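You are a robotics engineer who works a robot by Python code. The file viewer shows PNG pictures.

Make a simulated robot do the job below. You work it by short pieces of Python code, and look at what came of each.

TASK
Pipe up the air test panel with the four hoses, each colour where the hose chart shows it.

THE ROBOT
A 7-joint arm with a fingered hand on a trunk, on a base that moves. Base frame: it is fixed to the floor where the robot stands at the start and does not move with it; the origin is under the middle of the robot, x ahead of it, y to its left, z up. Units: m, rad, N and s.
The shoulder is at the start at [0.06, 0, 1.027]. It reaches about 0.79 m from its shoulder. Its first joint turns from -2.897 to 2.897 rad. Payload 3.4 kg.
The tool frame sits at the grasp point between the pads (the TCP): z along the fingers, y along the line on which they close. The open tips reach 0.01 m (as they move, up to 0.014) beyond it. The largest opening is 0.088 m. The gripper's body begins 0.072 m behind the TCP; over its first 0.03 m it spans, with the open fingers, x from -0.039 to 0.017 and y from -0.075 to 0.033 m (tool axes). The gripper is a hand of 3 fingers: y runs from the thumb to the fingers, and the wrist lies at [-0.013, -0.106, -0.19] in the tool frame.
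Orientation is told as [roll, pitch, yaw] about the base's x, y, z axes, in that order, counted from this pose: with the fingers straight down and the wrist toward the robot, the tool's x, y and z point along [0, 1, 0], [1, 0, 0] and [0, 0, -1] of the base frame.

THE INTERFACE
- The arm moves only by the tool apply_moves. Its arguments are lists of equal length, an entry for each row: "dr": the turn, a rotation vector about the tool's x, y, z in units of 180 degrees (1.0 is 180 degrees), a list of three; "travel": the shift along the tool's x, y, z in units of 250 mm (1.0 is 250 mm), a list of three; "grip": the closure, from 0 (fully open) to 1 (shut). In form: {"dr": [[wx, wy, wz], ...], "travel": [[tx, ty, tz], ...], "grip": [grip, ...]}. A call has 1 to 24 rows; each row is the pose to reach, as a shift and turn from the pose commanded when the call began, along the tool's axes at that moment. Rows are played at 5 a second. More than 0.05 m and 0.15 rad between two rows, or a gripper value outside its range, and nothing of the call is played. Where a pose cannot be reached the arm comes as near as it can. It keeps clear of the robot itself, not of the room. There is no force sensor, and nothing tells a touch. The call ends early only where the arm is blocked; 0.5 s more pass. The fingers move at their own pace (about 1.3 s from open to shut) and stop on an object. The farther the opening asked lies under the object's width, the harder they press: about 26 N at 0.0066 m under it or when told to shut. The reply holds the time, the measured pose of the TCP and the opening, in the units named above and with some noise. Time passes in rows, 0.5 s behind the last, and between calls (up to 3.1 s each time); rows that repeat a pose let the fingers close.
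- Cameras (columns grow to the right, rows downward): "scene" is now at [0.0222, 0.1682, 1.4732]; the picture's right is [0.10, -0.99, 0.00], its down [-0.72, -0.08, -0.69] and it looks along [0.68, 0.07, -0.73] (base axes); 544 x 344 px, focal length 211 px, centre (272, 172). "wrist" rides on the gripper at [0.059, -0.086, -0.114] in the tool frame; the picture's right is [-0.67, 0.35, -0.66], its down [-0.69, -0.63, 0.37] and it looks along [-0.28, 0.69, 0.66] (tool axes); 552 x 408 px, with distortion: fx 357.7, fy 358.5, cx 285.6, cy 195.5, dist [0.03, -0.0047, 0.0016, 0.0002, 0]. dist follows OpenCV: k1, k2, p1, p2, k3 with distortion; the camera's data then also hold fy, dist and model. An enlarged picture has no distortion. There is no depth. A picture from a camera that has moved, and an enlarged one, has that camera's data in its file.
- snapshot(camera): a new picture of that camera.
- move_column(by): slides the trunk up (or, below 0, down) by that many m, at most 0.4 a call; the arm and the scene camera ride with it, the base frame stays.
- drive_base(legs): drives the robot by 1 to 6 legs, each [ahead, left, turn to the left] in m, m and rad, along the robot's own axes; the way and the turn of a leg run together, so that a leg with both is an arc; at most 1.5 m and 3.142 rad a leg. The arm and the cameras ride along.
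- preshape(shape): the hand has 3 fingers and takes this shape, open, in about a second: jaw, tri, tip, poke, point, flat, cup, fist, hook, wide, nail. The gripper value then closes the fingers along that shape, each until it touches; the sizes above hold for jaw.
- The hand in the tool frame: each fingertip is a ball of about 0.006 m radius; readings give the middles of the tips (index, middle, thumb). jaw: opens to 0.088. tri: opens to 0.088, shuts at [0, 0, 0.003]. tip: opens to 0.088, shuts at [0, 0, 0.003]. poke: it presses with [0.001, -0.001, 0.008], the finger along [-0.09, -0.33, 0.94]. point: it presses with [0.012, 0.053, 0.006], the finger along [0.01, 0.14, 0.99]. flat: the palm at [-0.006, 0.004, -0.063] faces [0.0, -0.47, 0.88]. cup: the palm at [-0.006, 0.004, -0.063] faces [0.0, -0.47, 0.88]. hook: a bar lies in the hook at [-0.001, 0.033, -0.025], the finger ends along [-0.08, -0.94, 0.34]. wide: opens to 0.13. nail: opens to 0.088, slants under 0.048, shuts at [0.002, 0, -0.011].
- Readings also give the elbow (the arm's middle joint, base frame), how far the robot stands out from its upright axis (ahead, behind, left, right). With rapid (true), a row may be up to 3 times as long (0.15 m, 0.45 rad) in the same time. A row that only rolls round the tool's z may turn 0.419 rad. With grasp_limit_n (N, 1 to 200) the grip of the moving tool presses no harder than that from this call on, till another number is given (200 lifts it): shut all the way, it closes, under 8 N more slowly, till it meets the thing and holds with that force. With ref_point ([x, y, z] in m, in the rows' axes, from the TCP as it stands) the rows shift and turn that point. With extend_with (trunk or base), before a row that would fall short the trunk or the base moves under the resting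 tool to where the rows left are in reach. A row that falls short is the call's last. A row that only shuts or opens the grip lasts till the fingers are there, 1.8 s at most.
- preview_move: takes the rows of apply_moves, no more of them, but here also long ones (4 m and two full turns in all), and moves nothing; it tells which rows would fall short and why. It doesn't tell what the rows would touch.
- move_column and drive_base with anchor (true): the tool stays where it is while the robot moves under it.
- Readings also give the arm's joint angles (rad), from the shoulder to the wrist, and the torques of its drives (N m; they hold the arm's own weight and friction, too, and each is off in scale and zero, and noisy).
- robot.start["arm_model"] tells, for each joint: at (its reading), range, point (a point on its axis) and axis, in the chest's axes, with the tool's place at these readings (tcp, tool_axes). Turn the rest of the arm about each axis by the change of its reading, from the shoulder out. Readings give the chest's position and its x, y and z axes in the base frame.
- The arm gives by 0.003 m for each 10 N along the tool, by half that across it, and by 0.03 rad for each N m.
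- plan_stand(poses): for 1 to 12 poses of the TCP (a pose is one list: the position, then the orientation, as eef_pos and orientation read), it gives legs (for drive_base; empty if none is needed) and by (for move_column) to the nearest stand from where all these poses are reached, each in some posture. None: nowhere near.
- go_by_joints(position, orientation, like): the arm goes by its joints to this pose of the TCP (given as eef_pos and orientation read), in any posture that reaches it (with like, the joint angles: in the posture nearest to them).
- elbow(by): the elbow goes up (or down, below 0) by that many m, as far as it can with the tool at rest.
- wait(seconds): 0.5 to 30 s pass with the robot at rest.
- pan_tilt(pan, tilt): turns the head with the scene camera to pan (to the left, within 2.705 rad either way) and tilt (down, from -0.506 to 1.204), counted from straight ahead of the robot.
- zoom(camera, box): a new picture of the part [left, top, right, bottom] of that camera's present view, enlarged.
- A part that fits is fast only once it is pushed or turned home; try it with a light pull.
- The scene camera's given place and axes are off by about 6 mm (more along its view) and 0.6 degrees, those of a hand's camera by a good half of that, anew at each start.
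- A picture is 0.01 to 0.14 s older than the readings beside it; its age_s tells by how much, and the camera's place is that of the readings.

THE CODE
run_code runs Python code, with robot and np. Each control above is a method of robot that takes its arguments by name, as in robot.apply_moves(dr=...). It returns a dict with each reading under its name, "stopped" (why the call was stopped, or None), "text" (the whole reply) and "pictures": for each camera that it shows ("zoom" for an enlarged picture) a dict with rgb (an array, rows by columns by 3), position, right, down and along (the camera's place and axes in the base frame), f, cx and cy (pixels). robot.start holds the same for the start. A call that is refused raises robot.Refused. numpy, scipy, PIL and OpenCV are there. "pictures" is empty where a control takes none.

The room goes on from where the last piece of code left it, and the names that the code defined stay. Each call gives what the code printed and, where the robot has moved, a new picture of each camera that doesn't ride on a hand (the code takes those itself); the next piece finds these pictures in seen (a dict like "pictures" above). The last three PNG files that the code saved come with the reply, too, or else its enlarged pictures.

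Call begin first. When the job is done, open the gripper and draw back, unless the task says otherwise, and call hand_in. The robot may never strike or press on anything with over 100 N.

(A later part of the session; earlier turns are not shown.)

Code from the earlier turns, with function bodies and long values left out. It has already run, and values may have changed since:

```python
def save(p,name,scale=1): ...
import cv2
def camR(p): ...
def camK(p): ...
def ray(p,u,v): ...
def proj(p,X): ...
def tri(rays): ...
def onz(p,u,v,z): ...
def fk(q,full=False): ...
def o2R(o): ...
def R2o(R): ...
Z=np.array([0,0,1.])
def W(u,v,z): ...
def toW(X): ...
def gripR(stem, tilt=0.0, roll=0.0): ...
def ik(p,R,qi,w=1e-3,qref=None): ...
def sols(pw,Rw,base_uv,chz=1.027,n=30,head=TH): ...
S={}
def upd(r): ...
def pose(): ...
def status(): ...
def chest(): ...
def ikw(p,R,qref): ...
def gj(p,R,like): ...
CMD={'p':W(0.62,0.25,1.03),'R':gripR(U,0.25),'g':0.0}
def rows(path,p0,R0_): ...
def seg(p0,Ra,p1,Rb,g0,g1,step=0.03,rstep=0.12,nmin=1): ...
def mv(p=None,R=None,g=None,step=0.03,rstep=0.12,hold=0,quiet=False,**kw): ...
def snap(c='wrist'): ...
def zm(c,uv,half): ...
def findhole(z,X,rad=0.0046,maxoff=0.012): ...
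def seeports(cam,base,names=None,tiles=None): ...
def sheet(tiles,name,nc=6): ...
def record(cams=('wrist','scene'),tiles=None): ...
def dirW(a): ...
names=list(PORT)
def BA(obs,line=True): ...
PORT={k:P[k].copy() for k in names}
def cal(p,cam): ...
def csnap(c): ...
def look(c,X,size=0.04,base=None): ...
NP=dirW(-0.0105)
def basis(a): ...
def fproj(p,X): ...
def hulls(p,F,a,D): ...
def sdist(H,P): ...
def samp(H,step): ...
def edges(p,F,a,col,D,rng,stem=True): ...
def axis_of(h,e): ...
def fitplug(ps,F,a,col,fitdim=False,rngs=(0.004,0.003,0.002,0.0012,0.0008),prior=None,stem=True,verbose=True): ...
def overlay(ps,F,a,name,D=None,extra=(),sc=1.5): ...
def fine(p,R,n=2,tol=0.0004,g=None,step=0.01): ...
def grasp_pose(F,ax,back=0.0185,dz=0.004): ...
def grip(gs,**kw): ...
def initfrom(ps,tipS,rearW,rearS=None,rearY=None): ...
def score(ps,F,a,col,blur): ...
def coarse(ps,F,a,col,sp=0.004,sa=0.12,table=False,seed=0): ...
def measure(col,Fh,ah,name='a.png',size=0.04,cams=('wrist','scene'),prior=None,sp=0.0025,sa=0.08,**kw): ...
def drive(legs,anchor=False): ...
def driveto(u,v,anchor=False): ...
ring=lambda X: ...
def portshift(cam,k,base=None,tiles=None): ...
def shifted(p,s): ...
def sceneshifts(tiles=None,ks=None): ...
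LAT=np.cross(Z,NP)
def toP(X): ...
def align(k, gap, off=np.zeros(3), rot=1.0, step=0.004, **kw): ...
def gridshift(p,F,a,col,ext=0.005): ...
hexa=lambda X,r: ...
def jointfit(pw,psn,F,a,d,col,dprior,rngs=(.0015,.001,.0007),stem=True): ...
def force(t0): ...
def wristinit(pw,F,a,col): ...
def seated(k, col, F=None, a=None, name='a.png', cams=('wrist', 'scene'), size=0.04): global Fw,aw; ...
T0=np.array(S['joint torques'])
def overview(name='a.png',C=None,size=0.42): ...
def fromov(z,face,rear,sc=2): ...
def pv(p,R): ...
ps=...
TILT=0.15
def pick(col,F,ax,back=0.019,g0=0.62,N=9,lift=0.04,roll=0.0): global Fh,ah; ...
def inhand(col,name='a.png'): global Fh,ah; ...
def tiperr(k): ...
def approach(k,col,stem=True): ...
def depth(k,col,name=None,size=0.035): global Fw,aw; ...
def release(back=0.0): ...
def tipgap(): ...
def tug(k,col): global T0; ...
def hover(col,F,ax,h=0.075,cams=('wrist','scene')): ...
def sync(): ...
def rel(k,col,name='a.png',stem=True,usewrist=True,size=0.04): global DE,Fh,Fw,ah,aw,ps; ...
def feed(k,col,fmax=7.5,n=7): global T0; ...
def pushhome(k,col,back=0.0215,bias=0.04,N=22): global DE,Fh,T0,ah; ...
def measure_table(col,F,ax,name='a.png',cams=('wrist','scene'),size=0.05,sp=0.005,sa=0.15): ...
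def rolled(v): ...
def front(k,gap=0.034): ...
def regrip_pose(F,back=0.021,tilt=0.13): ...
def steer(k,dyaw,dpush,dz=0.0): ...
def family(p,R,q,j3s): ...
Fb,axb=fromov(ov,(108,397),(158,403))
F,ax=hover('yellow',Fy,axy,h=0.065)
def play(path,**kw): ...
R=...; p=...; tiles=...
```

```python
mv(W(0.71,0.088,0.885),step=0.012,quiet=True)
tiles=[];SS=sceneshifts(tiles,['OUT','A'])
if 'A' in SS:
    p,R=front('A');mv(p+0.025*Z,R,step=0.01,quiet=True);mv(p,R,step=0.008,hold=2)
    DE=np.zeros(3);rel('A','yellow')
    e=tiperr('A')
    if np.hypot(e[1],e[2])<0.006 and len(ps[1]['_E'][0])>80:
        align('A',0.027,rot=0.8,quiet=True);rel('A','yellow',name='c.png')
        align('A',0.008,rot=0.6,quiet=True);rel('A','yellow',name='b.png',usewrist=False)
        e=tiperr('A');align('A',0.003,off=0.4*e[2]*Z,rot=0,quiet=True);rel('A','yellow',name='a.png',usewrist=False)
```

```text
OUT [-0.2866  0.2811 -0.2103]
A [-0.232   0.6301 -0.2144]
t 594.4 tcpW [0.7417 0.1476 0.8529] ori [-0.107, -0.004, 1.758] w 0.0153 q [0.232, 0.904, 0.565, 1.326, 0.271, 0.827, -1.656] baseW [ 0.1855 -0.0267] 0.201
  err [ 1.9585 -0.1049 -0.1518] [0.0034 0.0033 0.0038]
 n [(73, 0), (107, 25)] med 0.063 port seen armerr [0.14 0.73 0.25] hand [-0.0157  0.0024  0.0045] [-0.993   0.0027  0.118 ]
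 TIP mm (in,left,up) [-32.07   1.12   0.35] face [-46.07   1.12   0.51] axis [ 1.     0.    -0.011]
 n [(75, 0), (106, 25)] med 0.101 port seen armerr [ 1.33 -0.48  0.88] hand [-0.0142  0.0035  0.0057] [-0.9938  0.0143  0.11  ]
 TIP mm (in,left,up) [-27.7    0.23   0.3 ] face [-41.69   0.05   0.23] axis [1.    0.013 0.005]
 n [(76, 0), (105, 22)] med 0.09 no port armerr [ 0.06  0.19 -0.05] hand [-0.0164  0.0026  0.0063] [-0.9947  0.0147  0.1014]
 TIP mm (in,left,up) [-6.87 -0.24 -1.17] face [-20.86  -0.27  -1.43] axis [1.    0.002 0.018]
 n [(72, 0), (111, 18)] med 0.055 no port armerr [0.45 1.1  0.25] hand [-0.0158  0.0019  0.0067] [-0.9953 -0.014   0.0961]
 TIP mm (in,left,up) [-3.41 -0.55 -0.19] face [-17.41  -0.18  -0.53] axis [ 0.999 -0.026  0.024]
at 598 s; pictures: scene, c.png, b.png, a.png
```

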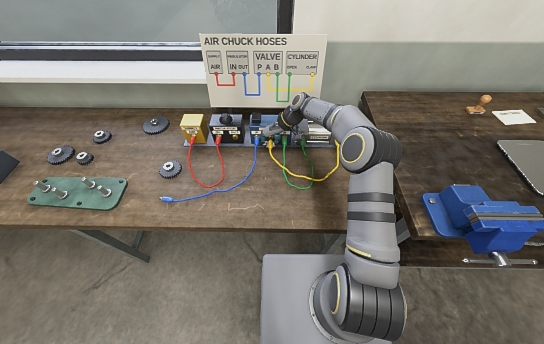

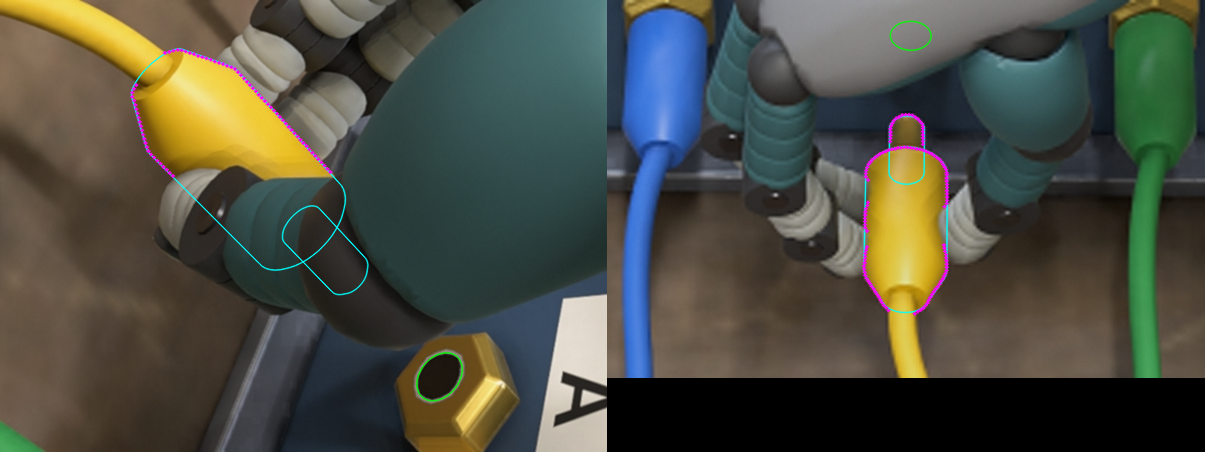

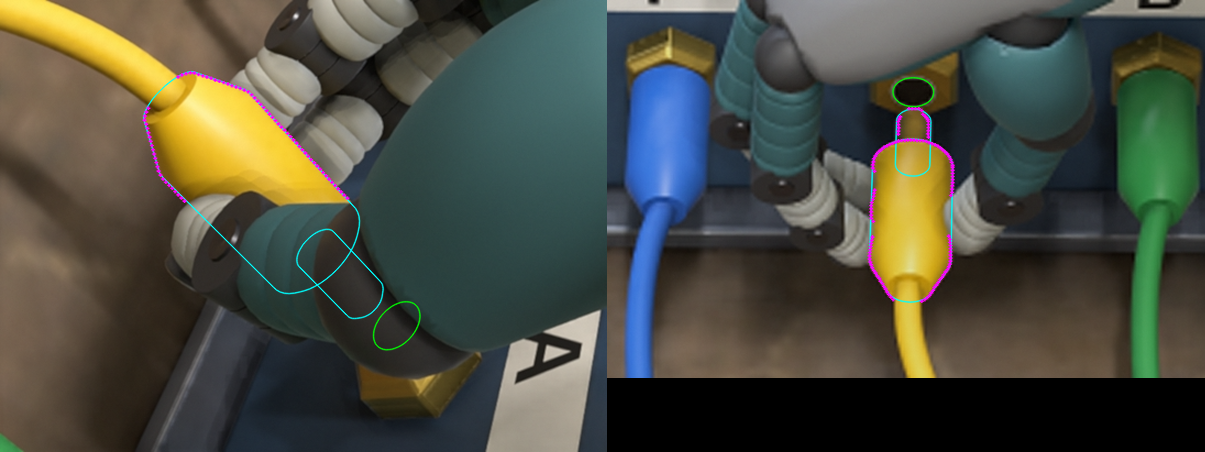

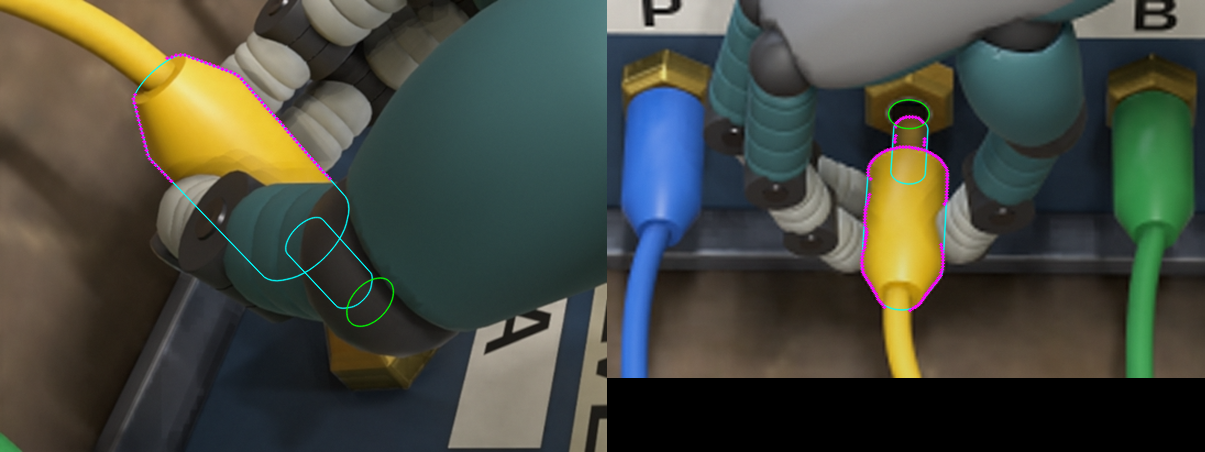

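```python
g=feed('A','yellow')
if g>-0.009:
    release(0.001);g=depth('A','yellow')
    if g>-0.0095:pushhome('A','yellow')
```

```text
force [-0.5 -0.5  1.1]
  DEPTH face [-12.66  -0.2   -0.07] axis [1.    0.001 0.005] 101
tcp [0.7776 0.1462 0.8529] force [ 1.8 -1.2  0.3]
  DEPTH face [-11.3    0.04   0.06] axis [ 1.    -0.003 -0.004] 103
tcp [0.78   0.1492 0.8538] force [ 3.8 -1.   0.4]
  DEPTH face [-9.87  0.22  0.36] axis [ 0.999 -0.016 -0.031] 104
tcp [0.7827 0.1471 0.8539] force [ 3.4 -1.2  0.2]
  DEPTH face [-7.56  0.08  0.28] axis [ 1.    -0.005 -0.029] 105
tcp [0.7831 0.1464 0.8539] force [ 5.8 -1.2  0.6]
  DEPTH face [-6.29  0.23  0.22] axis [ 0.999 -0.019 -0.026] 105
w 0.0249 [[0.0054, 0.0191, 0.0031], [-0.0096, 0.0187, 0.0034], [0.0005, -0.0199, 0.0034]]
  DEPTH face [-6.07 -0.03  0.19] axis [ 1.    -0.002 -0.024] 125
t 606.9 tcpW [0.7767 0.1459 0.8498] ori [-0.132, 0.001, 1.759] w 0.0249 q [0.169, 1.021, 0.534, 1.105, 0.232, 0.899, -1.644] baseW [ 0.1855 -0.0267] 0.201
  err [ 0.236  -1.3067  0.2031] [-0.0006 -0.0022 -0.0013]
w 0.0182 [[0.0053, 0.0125, 0.0032], [-0.0089, 0.0145, 0.0032], [-0.0003, -0.0111, 0.0005]]
  DEPTH face [-5.88  0.4   0.31] axis [ 0.999 -0.038 -0.039] 124
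w 0.0145 [[0.0049, 0.0118, 0.0021], [-0.0091, 0.0146, 0.0019], [-0.0001, -0.0085, 0.0017]]
gap 0.0217 [1.3 1.1 3. ]
  DEPTH face [-5.72  0.26  0.48] axis [ 0.998 -0.029 -0.062] 115
room 0.0271 gap 0.0208 yawed 0.07 force [ 7.4 -0.2  4.8] [0.002, -0.0075, 0.0008]  DEPTH face [-5.46  0.24  0.52] axis [ 0.997 -0.032 -0.069] 108
room 0.0265 gap 0.0200 yawed 0.09 force [11.3 -0.2  4.6] [0.0031, -0.0067, 0.0006]  DEPTH face [-5.67  0.19  0.6 ] axis [ 0.997 -0.025 -0.078] 107
room 0.0256 gap 0.0214 yawed 0.12 force [17.4  0.3  5.1] [0.004, -0.0074, 0.0015]  DEPTH face [-4.92  0.25  0.29] axis [ 0.999 -0.035 -0.042] 110
room 0.0218 gap 0.0185 yawed 0.15 force [19.9 -0.7  5.9] [0.0062, -0.0043, 0.0006]  DEPTH face [-4.58  0.31  0.17] axis [ 0.999 -0.047 -0.027] 107
grip lost
w 0.0264 [[0.0067, 0.0204, 0.0033], [-0.0102, 0.0181, 0.0031], [0.0038, -0.0106, 0.0]]
  DEPTH face [-5.98  0.08  0.46] axis [ 0.998 -0.005 -0.057] 123
at 617 s; pictures: scene, c.png, a.png, b.png
```

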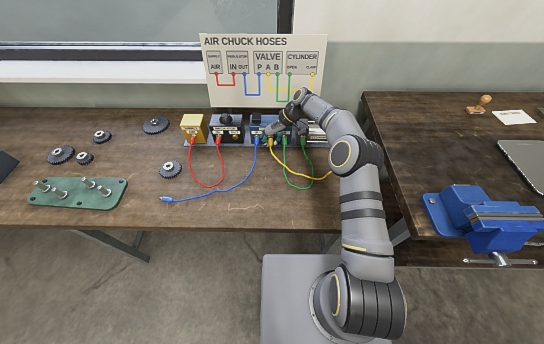

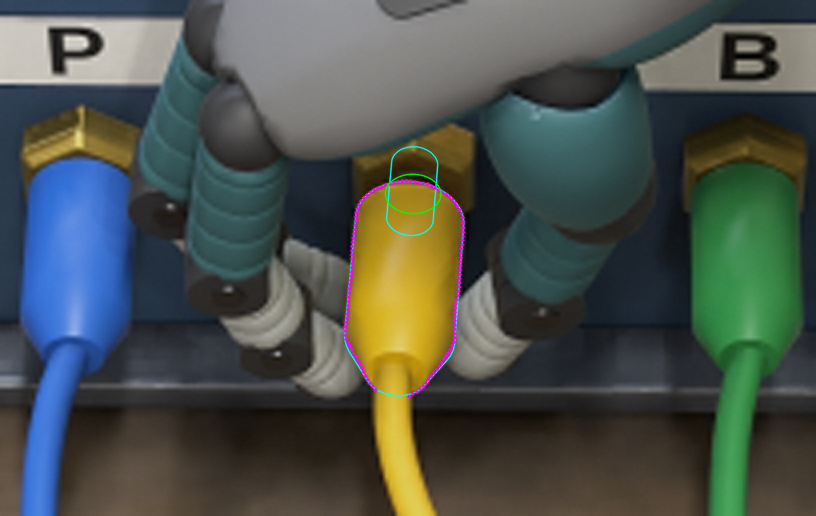

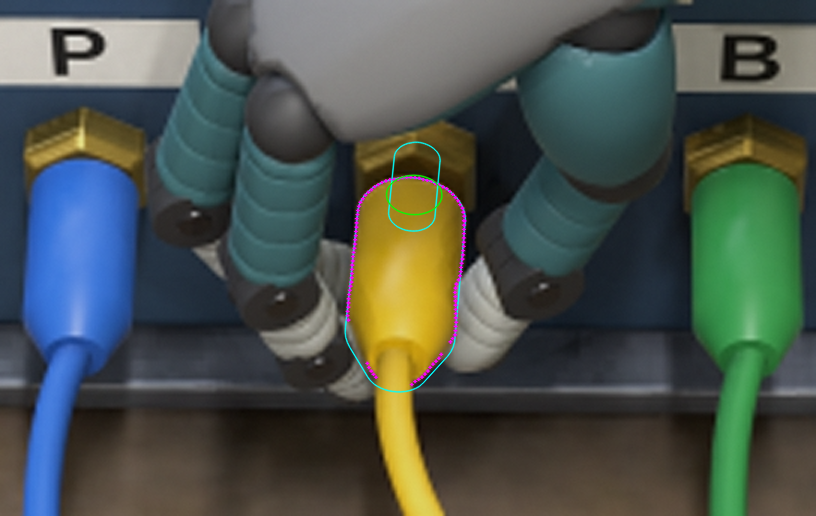

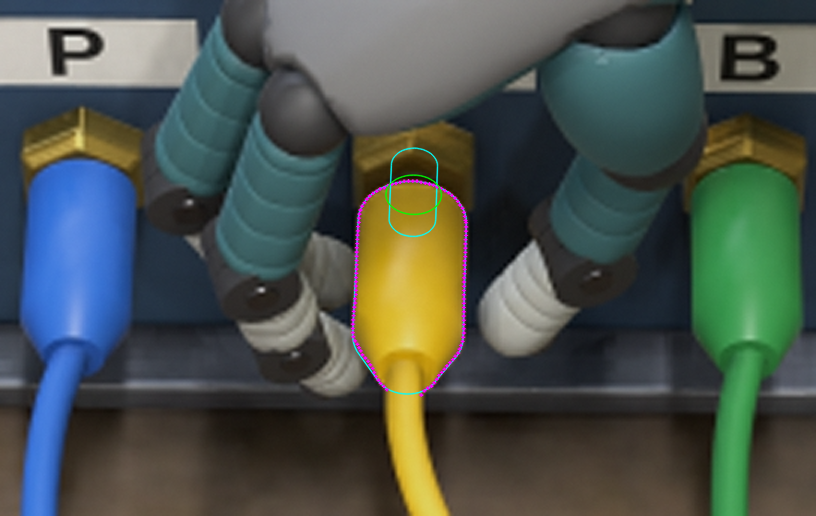

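```python
grip([0.68,0.68,0.7,0.7])
def pushhome(k,col,back=0.0215,bias=0.04,N=22,dz=0.0005):
    global T0,DE
    DE=np.zeros(3)
    for attempt in range(3):
        F0=PORT[k]+toP(Fw-PORT[k])[0]*NP
        p,R=regrip_pose(F0,back=back);fine(p+dz*Z,R,step=0.003,n=1,tol=0.0008)
        T0=np.array(S['joint torques']);grip([0.76,0.8,1,1],grasp_limit_n=10)
        g=depth(k,col,'c.png');steer(k,-1.0*(aw@LAT),0)
        grip([1,1],grasp_limit_n=N);f=force(T0);print('gap',tipgap(),f)
        g=depth(k,col)
        if abs(f[2])<2.3 and tipgap()>0.022:break
        dz+=float(np.clip(0.0005*f[2],-.002,.002));release();depth(k,col);print('retry dz',dz)
    else:return None
    last=g;tot=0
    for i in range(12):
        if tipgap()<0.0195:print('grip lost');break
        yaw=aw@LAT;dy=float(np.clip(-0.9*yaw+(bias if i==0 else 0),-0.07,0.07));dy=float(np.clip(dy,-0.25-tot,0.25-tot));tot+=dy
        steer(k,dy,0.004 if i==0 else (0.003 if abs(yaw)<0.045 else 0.001));f=force(T0)
        room=(PORT[k]-pose()[0])@NP;print('room %.4f gap %.4f yawed %.2f'%(room,tipgap(),tot),'force',f,S['fingertips'][2],end='')
        g=depth(k,col,'a.png')
        if S.get('stopped') or f[0]>30:break
        if g>-0.0009 and g-last<0.00025 and f[0]>20:print('home');break
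        if room<0.015 or room+g<0.012:print('out of room');break
        last=g
    release(min(0.009,max(0,f[0])*0.00035));return depth(k,col,'b.png')
depth('A','yellow');Fw=Fw-0.0007*NP
pushhome('A','yellow',dz=0.002)
```

```text
w 0.0257 [[0.0049, 0.0201, 0.0036], [-0.01, 0.0189, 0.0041], [0.0003, -0.0197, 0.0029]]
  DEPTH face [-6.15 -0.11  0.29] axis [ 0.999  0.011 -0.036] 124
t 620.0 tcpW [0.7758 0.1472 0.8512] ori [-0.131, 0.004, 1.755] w 0.0262 q [0.169, 1.014, 0.536, 1.114, 0.229, 0.897, -1.635] baseW [ 0.1855 -0.0267] 0.201
  err [ 0.1563 -0.0183 -0.3969] [-0.0037 -0.0017 -0.0053]
w 0.0144 [[0.0046, 0.0128, 0.0034], [-0.0096, 0.0127, 0.0026], [-0.0003, -0.0117, 0.002]]
  DEPTH face [-6.13  0.34  0.22] axis [ 0.999 -0.03  -0.027] 114
w 0.0128 [[0.0049, 0.0116, 0.0039], [-0.0091, 0.0136, 0.0031], [0.0008, -0.0103, 0.0018]]
gap 0.0229 [ 1.7 -0.3  0.1]
  DEPTH face [-6.3   0.18  0.2 ] axis [ 1.    -0.016 -0.024] 105
room 0.0268 gap 0.0234 yawed 0.05 force [ 7.4 -0.4  0.1] [0.0024, -0.0115, 0.0024]  DEPTH face [-5.97 -0.33  0.24] axis [ 0.999  0.037 -0.03 ] 103
room 0.0248 gap 0.0224 yawed 0.02 force [ 8.7 -0.1  0.6] [0.0024, -0.011, 0.0022]  DEPTH face [-5.23 -0.19  0.16] axis [ 1.     0.02  -0.023] 103
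room 0.0234 gap 0.0232 yawed 0.00 force [12.6  0.2  0.5] [0.0036, -0.0117, 0.0013]  DEPTH face [-4.76  0.08  0.19] axis [ 1.    -0.004 -0.029] 105
room 0.0215 gap 0.0242 yawed 0.01 force [16.1 -0.1  1.7] [0.0036, -0.0117, 0.0013]  DEPTH face [-3.93  0.36  0.14] axis [ 0.999 -0.038 -0.024] 105
room 0.0186 gap 0.0237 yawed 0.04 force [16.1 -2.   2.3] [0.0036, -0.0117, 0.0013]  DEPTH face [0.   0.17 0.07] axis [ 0.999 -0.017 -0.036] 113
room 0.0160 gap 0.0226 yawed 0.06 force [18.9 -1.7  2.8] [0.0059, -0.0101, 0.0014]  DEPTH face [0.04 0.14 0.05] axis [ 0.999 -0.021 -0.025] 112
room 0.0122 gap 0.0221 yawed 0.08 force [21.5 -1.9  3.1] [0.0085, -0.0096, 0.0021]  DEPTH face [-0.04  0.15  0.04] axis [ 0.999 -0.025 -0.022] 109
home
w 0.0265 [[0.0053, 0.0183, 0.0026], [-0.0094, 0.0188, 0.0034], [0.0019, -0.0193, 0.0014]]
  DEPTH face [-0.11  0.01  0.04] axis [ 1.    -0.01  -0.019] 123
at 633 s; pictures: scene, c.png, a.png, b.png
```

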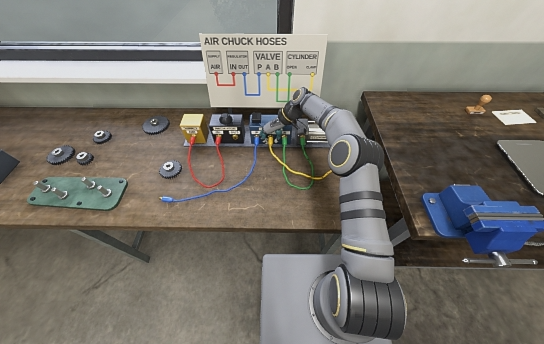

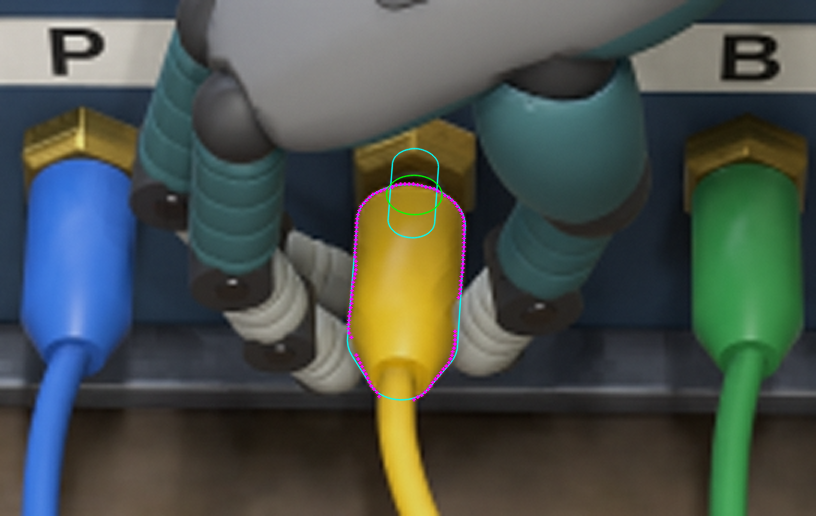

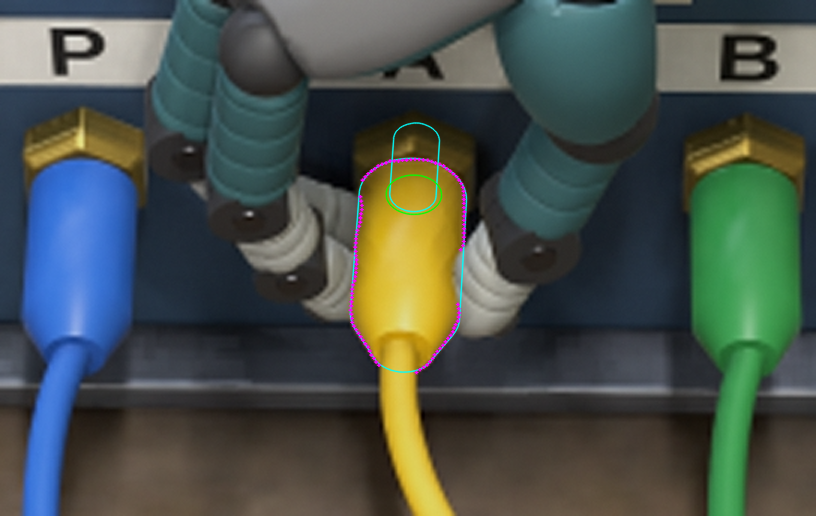

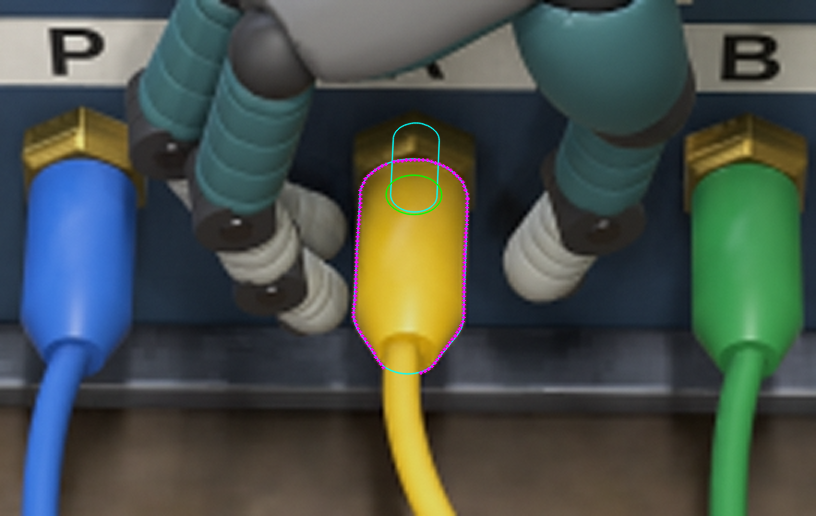

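```python
tug('A','yellow');sync()
mv(W(0.62,0.16,0.96),step=0.03,quiet=True)
driveto(0.17,0.15);sync()
p,R=W(0.56,0.44,0.93),gripR(dirW(1.0),TILT)
if pv(p,R):
    mv(p,R,step=0.03)
    F,ax=hover('blue',Fb,axb,h=0.07);print(toW(S['elbow']))
```

```text
t 634.2 tcpW [0.7851 0.148  0.8514] ori [-0.128, -0.002, 1.757] w 0.0265 q [0.147, 1.065, 0.527, 1.014, 0.216, 0.946, -1.625] baseW [ 0.1855 -0.0267] 0.201
  err [-0.8569  0.8505  1.8031] [ 0.0016  0.0023 -0.0033]
w 0.0162 [[0.0045, 0.0131, 0.0031], [-0.0095, 0.0132, 0.0039], [0.0002, -0.0114, 0.0021]]
pull [-4.1 -0.7  0.7]
pull [-6.7 -1.2 -0.5]
  DEPTH face [-0.2  -0.08  0.04] axis [ 1.     0.001 -0.018] 115
w 0.0295 [[0.0043, 0.0206, 0.004], [-0.0097, 0.0207, 0.0037], [-0.0006, -0.0209, 0.0026]]
  DEPTH face [-0.33 -0.03  0.03] axis [ 1.    -0.003 -0.013] 124
t 643.1 tcpW [0.7181 0.1497 0.9516] ori [-0.132, -0.002, 1.761] w 0.0295 q [0.293, 0.644, 0.627, 1.421, 0.307, 0.939, -1.571] baseW [ 0.1855 -0.0267] 0.201
  err [1.0431 1.15   1.1062] [ 0.0032  0.0014 -0.0002]
t 646.8 tcpW [0.6063 0.3313 0.9599] ori [-0.132, -0.002, 1.761] w 0.0295 q [0.497, 0.286, 0.784, 1.901, 0.548, 0.822, -1.7] baseW [0.1688 0.1454] 0.203
every row is in reach
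t 648.9 tcpW [0.5595 0.4411 0.9273] ori [-0.139, 0.003, 2.776] w 0.0295 q [0.072, 0.759, 0.831, 1.44, 0.119, 1.265, -2.026] baseW [0.1688 0.1452] 0.203
  err [-0.5065  1.1392 -2.7   ] [-0.0113  0.0012  0.0052]
every row is in reach
t 650.3 tcpW [0.5525 0.5057 0.879 ] ori [-0.143, -0.002, -3.061] w 0.0335 q [-0.291, 1.114, 0.784, 0.955, -0.096, 1.553, -2.227] baseW [0.1688 0.1452] 0.203
  err [ 0.6932  2.0045 -1.5   ] [-0.0071  0.0014  0.004 ]
fit F [0.5532 0.52   0.809 ] head 1.416 elev -0.000 n [(142, 36)] med res 0.05
fit F [0.554  0.5202 0.809 ] head 1.417 elev -0.000 n [(125, 21)] med res 0.051
[0.4527 0.2414 1.1254]
at 650 s; pictures: scene, b.png, a.png
```

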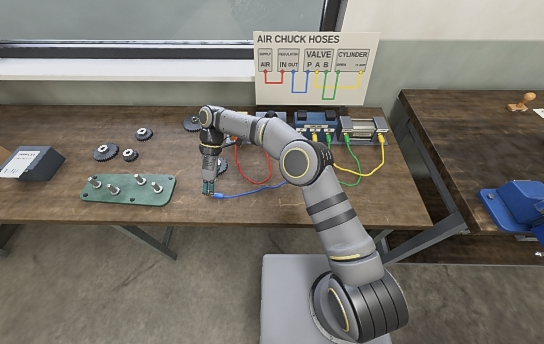

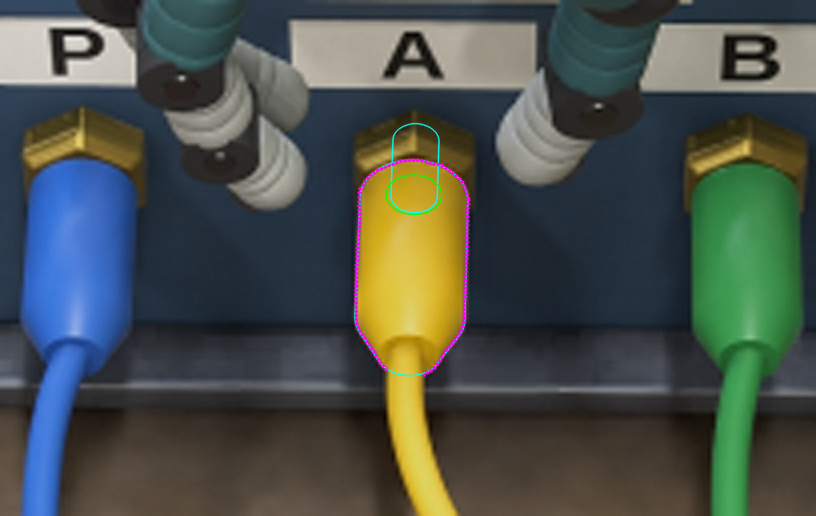

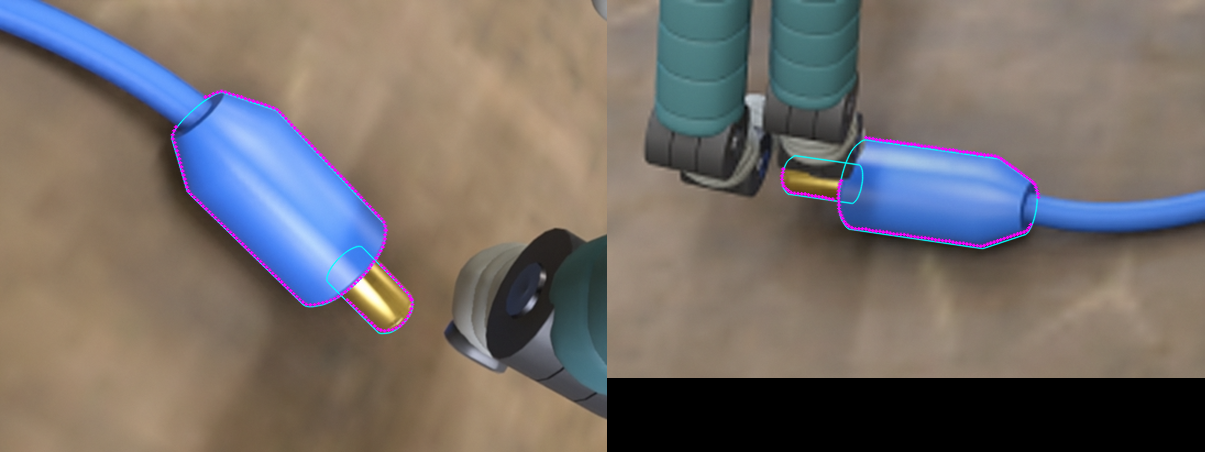

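```python
pick('blue',F,ax,back=0.0185,lift=0.06);sync()
for (u,v,z_,h) in [(0.59,0.42,0.885,1.05),(0.66,0.34,0.885,0.5),(0.705,0.26,0.88,0.0)]:
    p,R=W(u,v,z_),gripR(dirW(h),TILT)
    if not pv(p,R):break
    mv(p,R,step=0.012,rstep=0.07)
driveto(0.182,0.125);sync()
tiles=[];SS=sceneshifts(tiles,['OUT']);sheet(tiles,'b.png',1)
inhand('blue')
```

```text
t 652.6 tcpW [0.5521 0.5015 0.8267] ori [-0.155, 0.007, -3.097] w 0.0312 q [-0.262, 1.169, 0.757, 1.04, -0.11, 1.41, -2.26] baseW [0.1688 0.1452] 0.205
  err [ 0.4979 -0.1015  0.0981] [ 0.0053 -0.0068 -0.0012]
t 655.1 tcpW [0.5514 0.5026 0.8098] ori [-0.153, -0.001, -3.097] w 0.0337 q [-0.271, 1.206, 0.749, 1.026, -0.117, 1.396, -2.272] baseW [0.1689 0.1451] 0.205
  err [-0.2053  0.9594 -0.8019] [ 0.003   0.0011 -0.0012]
w 0.0174 [[0.0048, 0.0134, 0.003], [-0.0094, 0.0143, 0.002], [0.0001, -0.0113, 0.0024]]
t 659.3 tcpW [0.5518 0.5005 0.8686] ori [-0.153, -0.001, -3.098] w 0.0172 q [-0.255, 1.101, 0.784, 1.023, -0.084, 1.489, -2.222] baseW [0.1688 0.1452] 0.205
  err [-0.1206  0.3294 -1.5037] [-0.0011 -0.0018 -0.0031]
[[0.0048, 0.0134, 0.003], [-0.0094, 0.0143, 0.002], [0.0001, -0.0113, 0.0024]]
in hand [-0.0199  0.0021  0.0036] [-0.9873 -0.0021  0.159 ]
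every row is in reach
t 661.2 tcpW [0.5897 0.4197 0.8846] ori [-0.151, -0.004, 2.825] w 0.0172 q [0.066, 0.911, 0.782, 1.33, 0.04, 1.299, -2.136] baseW [0.1688 0.1452] 0.205
  err [-0.2623 -0.2967 -0.4   ] [0.0022 0.0035 0.0042]
every row is in reach
t 664.3 tcpW [0.6604 0.3414 0.8849] ori [-0.146, 0.001, 2.278] w 0.0165 q [0.286, 0.834, 0.71, 1.412, 0.175, 1.086, -1.96] baseW [0.1688 0.1452] 0.205
  err [ 0.3907  1.406  -0.1   ] [-0.0034  0.0024  0.0072]
every row is in reach
t 666.5 tcpW [0.7057 0.2615 0.8796] ori [-0.149, 0.002, 1.772] w 0.0172 q [0.447, 0.757, 0.637, 1.513, 0.298, 0.85, -1.789] baseW [0.1688 0.1452] 0.205
  err [ 0.721   1.5076 -0.4   ] [-0.0022  0.0006  0.0012]
t 667.4 tcpW [0.7181 0.2426 0.8807] ori [-0.151, 0.002, 1.776] w 0.0172 q [0.449, 0.756, 0.637, 1.517, 0.298, 0.85, -1.792] baseW [0.1788 0.1274] 0.202
OUT [ 0.0457 -0.5193  0.0454]
in hand [-0.0167  0.0019  0.0057] [-0.9834 -0.0006  0.1812]
at 667 s; pictures: scene, b.png, a.png
```

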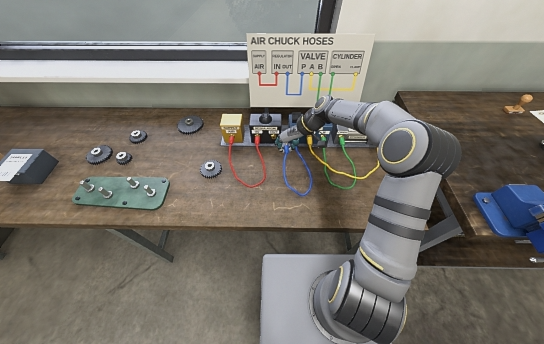

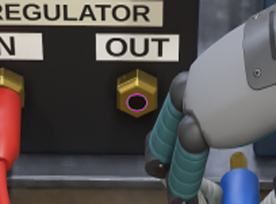

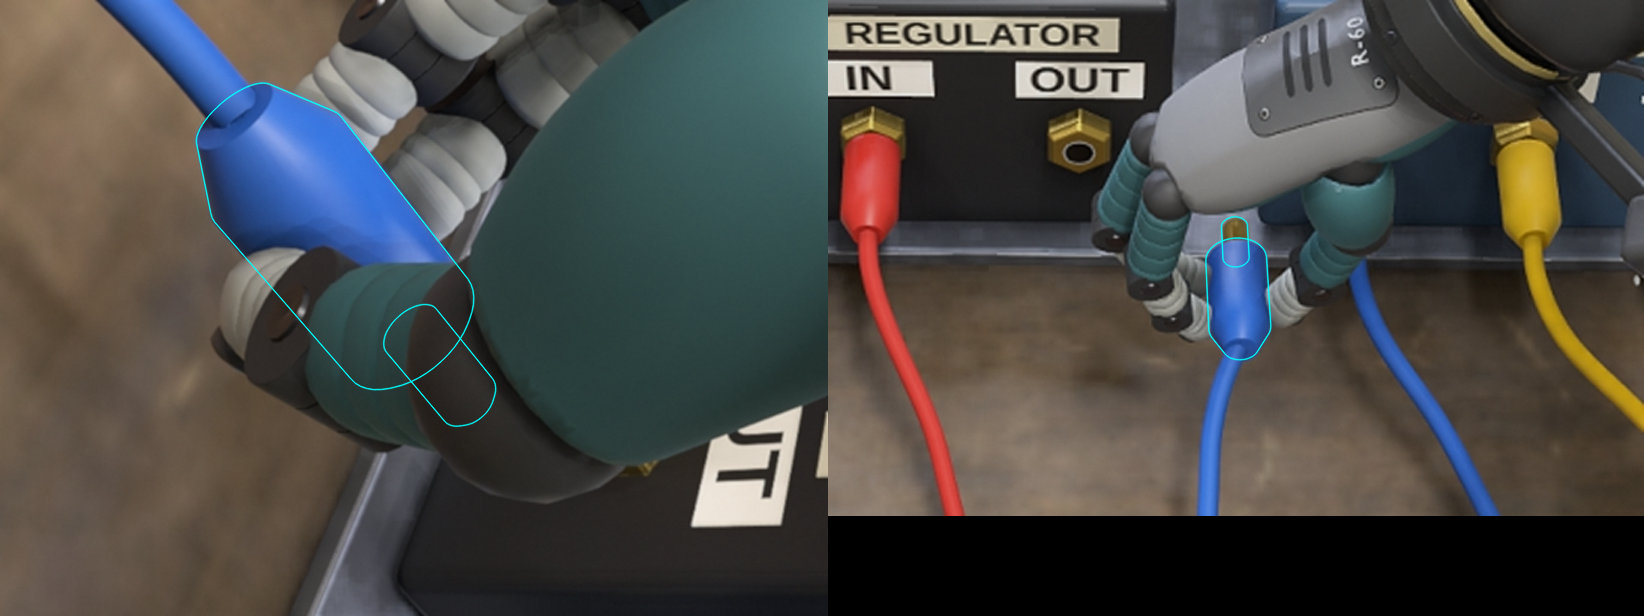

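```python
p,R=front('OUT');mv(p+0.015*Z,R,step=0.01,quiet=True);mv(p,R,step=0.008,hold=2)
DE=np.zeros(3);rel('OUT','blue')
e=tiperr('OUT')
if np.hypot(e[1],e[2])<0.006 and len(ps[1]['_E'][0])>80:
    align('OUT',0.027,rot=0.8,quiet=True);rel('OUT','blue',name='c.png')
    align('OUT',0.008,rot=0.6,quiet=True);rel('OUT','blue',name='b.png',usewrist=False)
    e=tiperr('OUT');align('OUT',0.003,off=0.4*e[2]*Z,rot=0,quiet=True);rel('OUT','blue',name='a.png',usewrist=False)
```

```text
t 670.8 tcpW [0.7405 0.2875 0.8517] ori [-0.181, -0.002, 1.759] w 0.0168 q [0.311, 0.874, 0.613, 1.419, 0.265, 0.74, -1.735] baseW [0.1788 0.1275] 0.202
  err [ 0.3546 -1.5532 -0.7622] [ 0.0018  0.0015 -0.0019]
 n [(70, 0), (112, 25)] med 0.084 port seen armerr [ 0.63 -0.06  1.2 ] hand [-0.0157  0.0015  0.0053] [-0.9823 -0.0446  0.1817]
 TIP mm (in,left,up) [-34.01  -2.75   0.58] face [-48.    -2.11   0.61] axis [ 0.999 -0.046 -0.002]
 n [(72, 0), (110, 25)] med 0.068 port seen armerr [ 0.58 -1.48 -0.19] hand [-0.0151  0.002   0.0041] [-0.9828 -0.0427  0.1799]
 TIP mm (in,left,up) [-27.49  -0.75  -0.45] face [-41.49  -0.66  -0.44] axis [ 1.    -0.006 -0.001]
 n [(73, 0), (106, 18)] med 0.058 no port armerr [ 0.18 -0.84 -0.27] hand [-0.0177  0.002   0.0059] [-0.9859 -0.0043  0.1675]
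 TIP mm (in,left,up) [-6.77  1.07 -1.29] face [-20.76   0.61  -1.45] axis [0.999 0.032 0.012]
 n [(69, 0), (105, 19)] med 0.068 no port armerr [ 0.15 -0.43 -0.17] hand [-0.0168  0.002   0.0046] [-0.985  -0.006   0.1722]
 TIP mm (in,left,up) [-4.48 -0.41  1.26] face [-18.47  -0.84   1.13] axis [0.999 0.031 0.009]
at 674 s; pictures: scene, c.png, b.png, a.png
```

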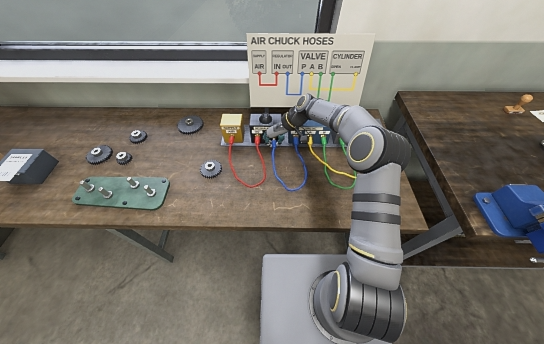

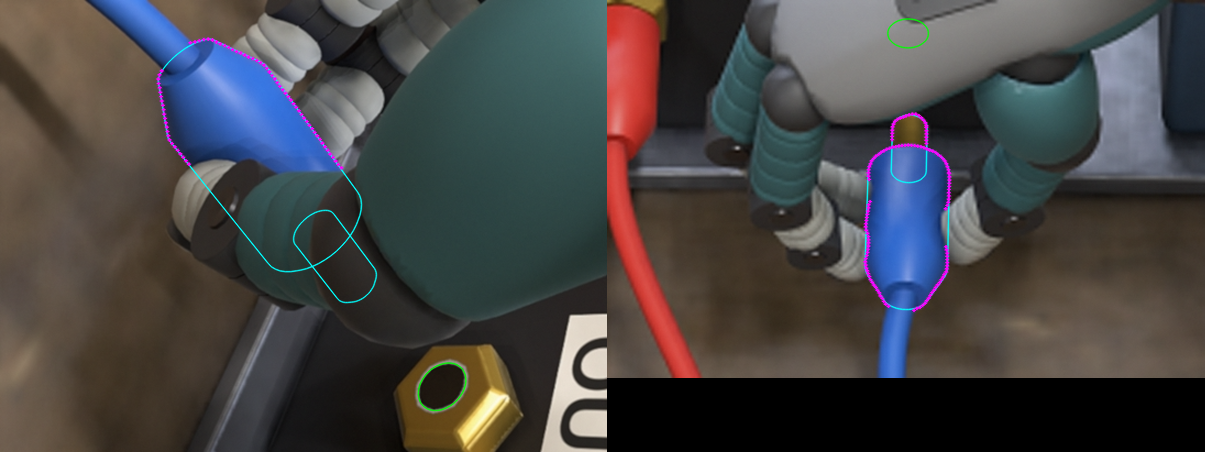

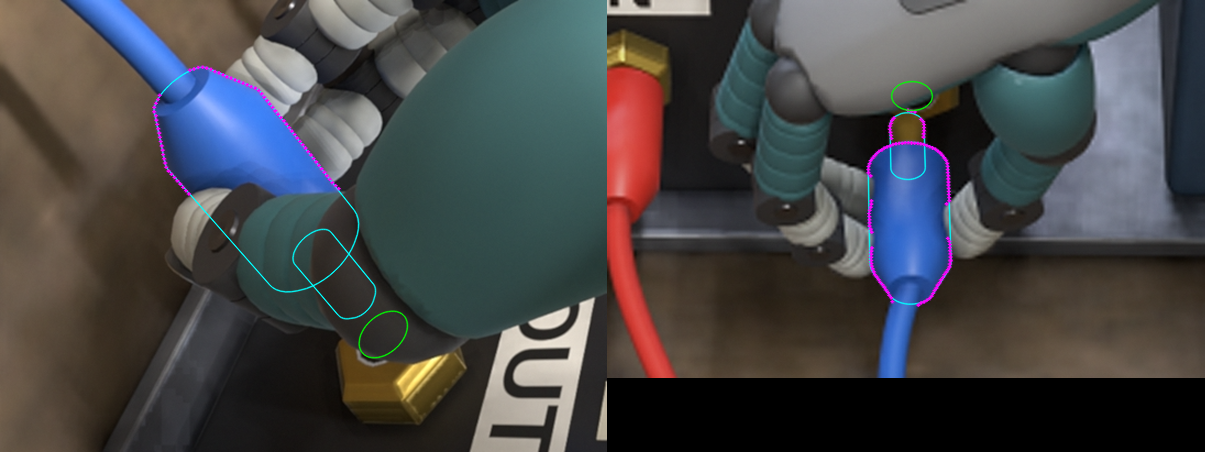

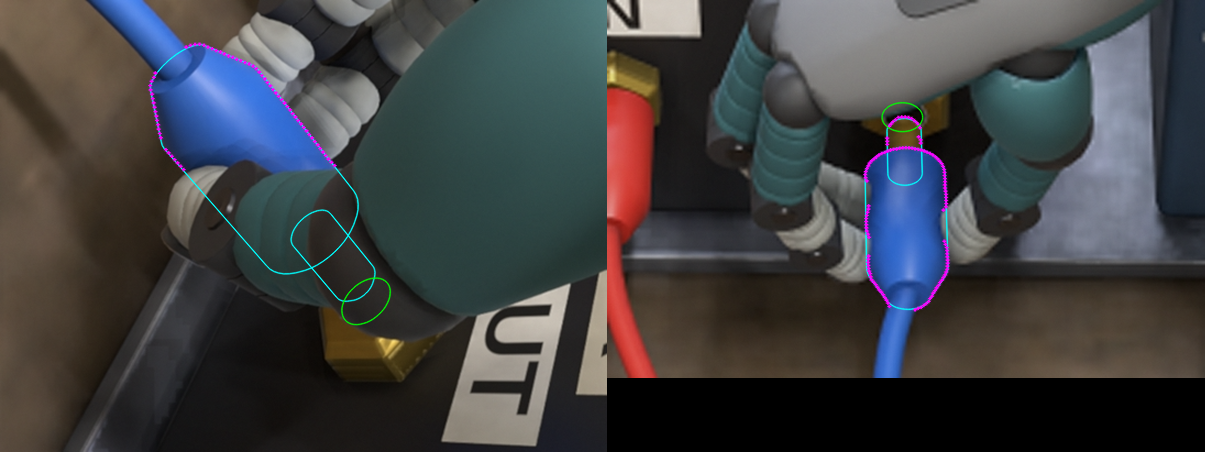

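```python
mv(CMD['p']-0.0006*Z,quiet=True)
g=feed('OUT','blue')
if g>-0.009:
    release(0.001);g=depth('OUT','blue')
    if g>-0.0095:pushhome('OUT','blue')
```

```text
force [ 1.2 -0.1 -0.1]
  DEPTH face [-11.46  -0.46  -0.08] axis [1.    0.016 0.006] 110
tcp [0.7786 0.2894 0.8513] force [ 3.8 -0.3  0.4]
  DEPTH face [-9.85 -0.16  0.05] axis [ 1.    -0.005 -0.004] 107
tcp [0.781  0.2887 0.8522] force [ 3.7 -0.4  0.3]
  DEPTH face [-7.85 -0.15 -0.04] axis [ 1.    -0.008  0.004] 106
tcp [0.7831 0.2894 0.8515] force [5.4 0.6 0.4]
  DEPTH face [-6.6  -0.08 -0.06] axis [ 1.    -0.016  0.007] 108
w 0.0254 [[0.0049, 0.0185, 0.0036], [-0.0105, 0.0189, 0.0034], [-0.0002, -0.0202, 0.0025]]
  DEPTH face [-6.53 -0.11 -0.05] axis [ 1.    -0.018  0.005] 126
t 682.6 tcpW [0.7775 0.288  0.8499] ori [-0.127, 0.0, 1.759] w 0.0254 q [0.199, 1.038, 0.546, 1.077, 0.211, 0.934, -1.651] baseW [0.1788 0.1275] 0.202
  err [-0.0196 -0.6596 -0.1766] [-0.0006  0.0029 -0.0013]
w 0.0173 [[0.0048, 0.0129, 0.0028], [-0.0089, 0.0133, 0.0034], [0.0001, -0.0116, 0.0021]]
  DEPTH face [-6.44 -0.83  0.01] axis [ 0.998  0.061 -0.001] 113
w 0.0139 [[0.0002, 0.012, 0.0028], [-0.0102, 0.0133, 0.0028], [-0.0004, -0.0111, 0.0017]]
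gap 0.02375 [ 3.6 -2.7  0.5]
  DEPTH face [-6.58  0.02 -0.12] axis [ 1.    -0.019  0.014] 110
room 0.0261 gap 0.0236 yawed 0.06 force [ 6.  -1.8  0.2] [0.0001, -0.011, 0.0017]  DEPTH face [-5.75 -0.63  0.02] axis [ 0.999  0.046 -0.003] 105
room 0.0253 gap 0.0237 yawed 0.02 force [ 7.4 -1.2  0.7] [0.0005, -0.0111, 0.0018]  DEPTH face [-5.78 -0.61 -0.05] axis [0.999 0.049 0.007] 103
room 0.0259 gap 0.0237 yawed -0.03 force [ 8.6 -1.2 -0.3] [0.0005, -0.0111, 0.0018]  DEPTH face [-5.2  -0.   -0.07] axis [ 1.   -0.02  0.01] 113
room 0.0247 gap 0.0237 yawed -0.01 force [12.5 -0.4 -0.9] [0.0005, -0.0111, 0.0018]  DEPTH face [-5.23 -0.13 -0.07] axis [ 1.   -0.01  0.01] 110
room 0.0234 gap 0.0237 yawed -0.00 force [17.4 -0.  -1.2] [0.0034, -0.0111, 0.0023]  DEPTH face [-4.97 -0.05 -0.11] axis [ 0.999 -0.028  0.015] 113
room 0.0213 gap 0.0249 yawed 0.02 force [19.2 -1.1 -0.6] [0.005, -0.0119, -0.0002]  DEPTH face [-4.65 -0.01 -0.11] axis [ 0.999 -0.036  0.017] 113
room 0.0175 gap 0.0219 yawed 0.06 force [21.9 -1.4 -0.6] [0.0067, -0.0091, 0.0007]  DEPTH face [-4.59  0.08 -0.05] axis [ 0.999 -0.051  0.007] 113
room 0.0174 gap 0.0227 yawed 0.10 force [21.7 -2.1 -0.7] [0.0088, -0.0099, 0.0007]  DEPTH face [-4.51  0.16 -0.03] axis [ 0.999 -0.047  0.005] 114
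room 0.0141 gap 0.0222 yawed 0.14 force [15.7 -2.9  0.9] [0.0077, -0.0086, 0.0008]  DEPTH face [-0.33 -0.21 -0.02] axis [ 1.    -0.019  0.007] 114
out of room
w 0.0266 [[0.0053, 0.0188, 0.003], [-0.009, 0.0189, 0.0029], [0.0004, -0.0208, 0.0032]]
  DEPTH face [-0.09 -0.28 -0.02] axis [ 1.    -0.008  0.007] 126
at 697 s; pictures: scene, c.png, a.png, b.png
```

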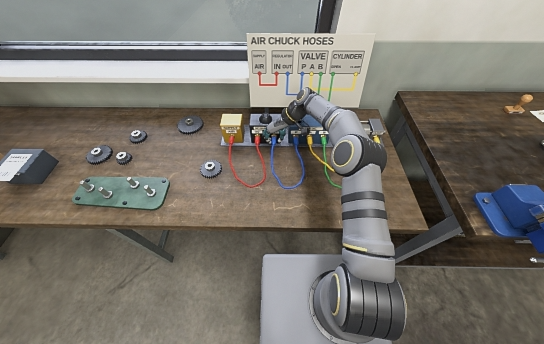

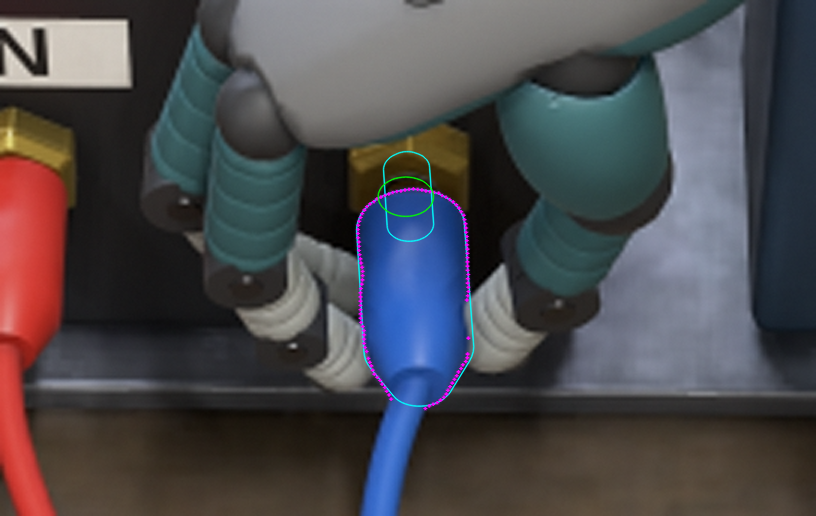

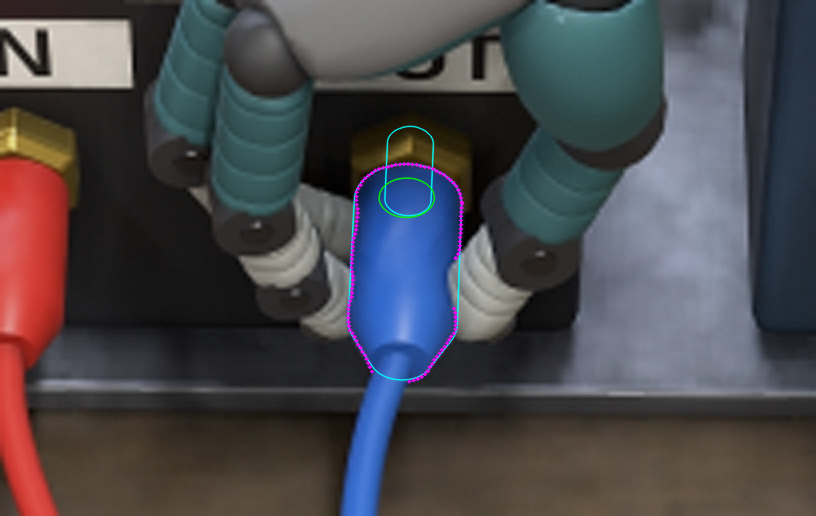

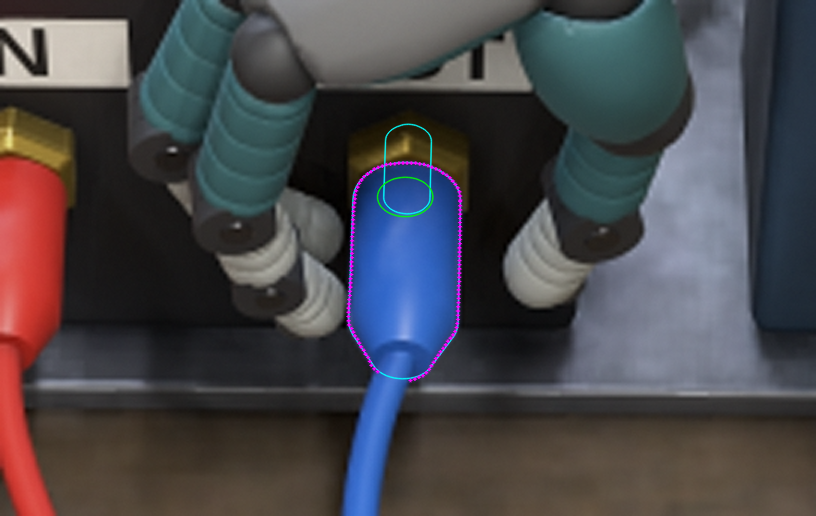

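```python
tug('OUT','blue');sync()
mv(W(0.60,0.20,1.0),g=0.0,step=0.03,grasp_limit_n=200)
driveto(0.10,0.0);sync()
p,R=W(0.42,-0.06,1.08),gripR(NP,0.13)
if pv(p,R):mv(p,R,step=0.03)
upd(robot.wait(seconds=3));print(toW(S['elbow']))
COL=dict(AIR='red',IN='red',OUT='blue',P='blue',A='yellow',B='green',OPEN='green',CLAMP='yellow')
SS={k:np.zeros(3) for k in names};tiles=[]
for k in names:
    print(k,end='');depth(k,COL[k])
    tiles.append(cv2.resize(look('scene',PORT[k]-0.005*NP,0.045)['rgb'],(408,258)))
sheet(tiles,'b.png',4)
overview('a.png',C=W(0.76,0.17,0.87),size=0.46)
```

```text
t 698.3 tcpW [0.7874 0.2888 0.85  ] ori [-0.129, 0.001, 1.764] w 0.0271 q [0.169, 1.084, 0.538, 0.986, 0.199, 0.974, -1.642] baseW [0.1788 0.1275] 0.202
  err [-0.1823  0.3025  0.4234] [-0.0012  0.0008  0.0037]
w 0.0155 [[0.0057, 0.012, 0.0033], [-0.0094, 0.0137, 0.0026], [0.0, -0.0123, 0.0019]]
pull [-2.9 -0.1 -1.1]
pull [-5.9 -0.3 -1.6]
  DEPTH face [-0.41 -0.47 -0.01] axis [1.    0.026 0.005] 117
w 0.0292 [[0.0051, 0.0208, 0.0028], [-0.0099, 0.021, 0.0019], [0.0004, -0.0208, 0.0028]]
  DEPTH face [-0.2  -0.54 -0.03] axis [1.    0.021 0.013] 126
t 706.9 tcpW [0.7217 0.2895 0.9498] ori [-0.131, 0.001, 1.762] w 0.0293 q [0.325, 0.667, 0.635, 1.396, 0.291, 0.965, -1.59] baseW [0.1788 0.1275] 0.202
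  err [ 0.2877 -2.2744 -0.1532] [-0.0016 -0.0006  0.0029]
t 708.5 tcpW [0.5994 0.2005 1.0003] ori [-0.133, 0.0, 1.762] w 0.087 q [0.812, 0.086, 0.735, 1.943, 0.661, 1.154, -1.967] baseW [0.1788 0.1275] 0.202
  err [-0.6155  0.5177  0.3   ] [ 0.0014 -0.0018  0.    ]
t 710.1 tcpW [0.5207 0.0726 1.0012] ori [-0.13, 0.001, 1.763] w 0.087 q [0.812, 0.087, 0.733, 1.939, 0.658, 1.155, -1.965] baseW [ 0.1065 -0.0005] 0.208
every row is in reach
t 712.7 tcpW [ 0.4225 -0.0595  1.0776] ori [-0.13, 0.001, 1.763] w 0.087 q [1.033, -0.192, 0.379, 1.943, 0.644, 1.703, -2.295] baseW [ 0.1065 -0.0004] 0.208
  err [ 2.4963  0.4764 -2.4   ] [-0.001  -0.0002  0.0027]
[0.1653 0.0234 1.2941]
AIR  DEPTH face [ 0.39 -0.02  0.  ] axis [ 1.     0.016 -0.001] 122
IN  DEPTH face [ 0.04 -0.39 -0.01] axis [1.    0.028 0.001] 125
OUT  DEPTH face [ 0.27 -0.28 -0.03] axis [1.    0.018 0.017] 123
P  DEPTH face [ 0.54 -0.35 -0.01] axis [1.    0.023 0.005] 123
A  DEPTH face [ 0.42 -0.5   0.02] axis [ 1.     0.008 -0.01 ] 122
B  DEPTH face [ 0.31 -0.29  0.  ] axis [ 1.     0.002 -0.002] 123
OPEN  DEPTH face [ 0.18 -0.43  0.01] axis [ 1.     0.005 -0.004] 124
CLAMP  DEPTH face [ 0.45 -0.55  0.02] axis [ 1.    -0.004 -0.006] 124
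at 716 s; pictures: scene, b.png, a.png
```

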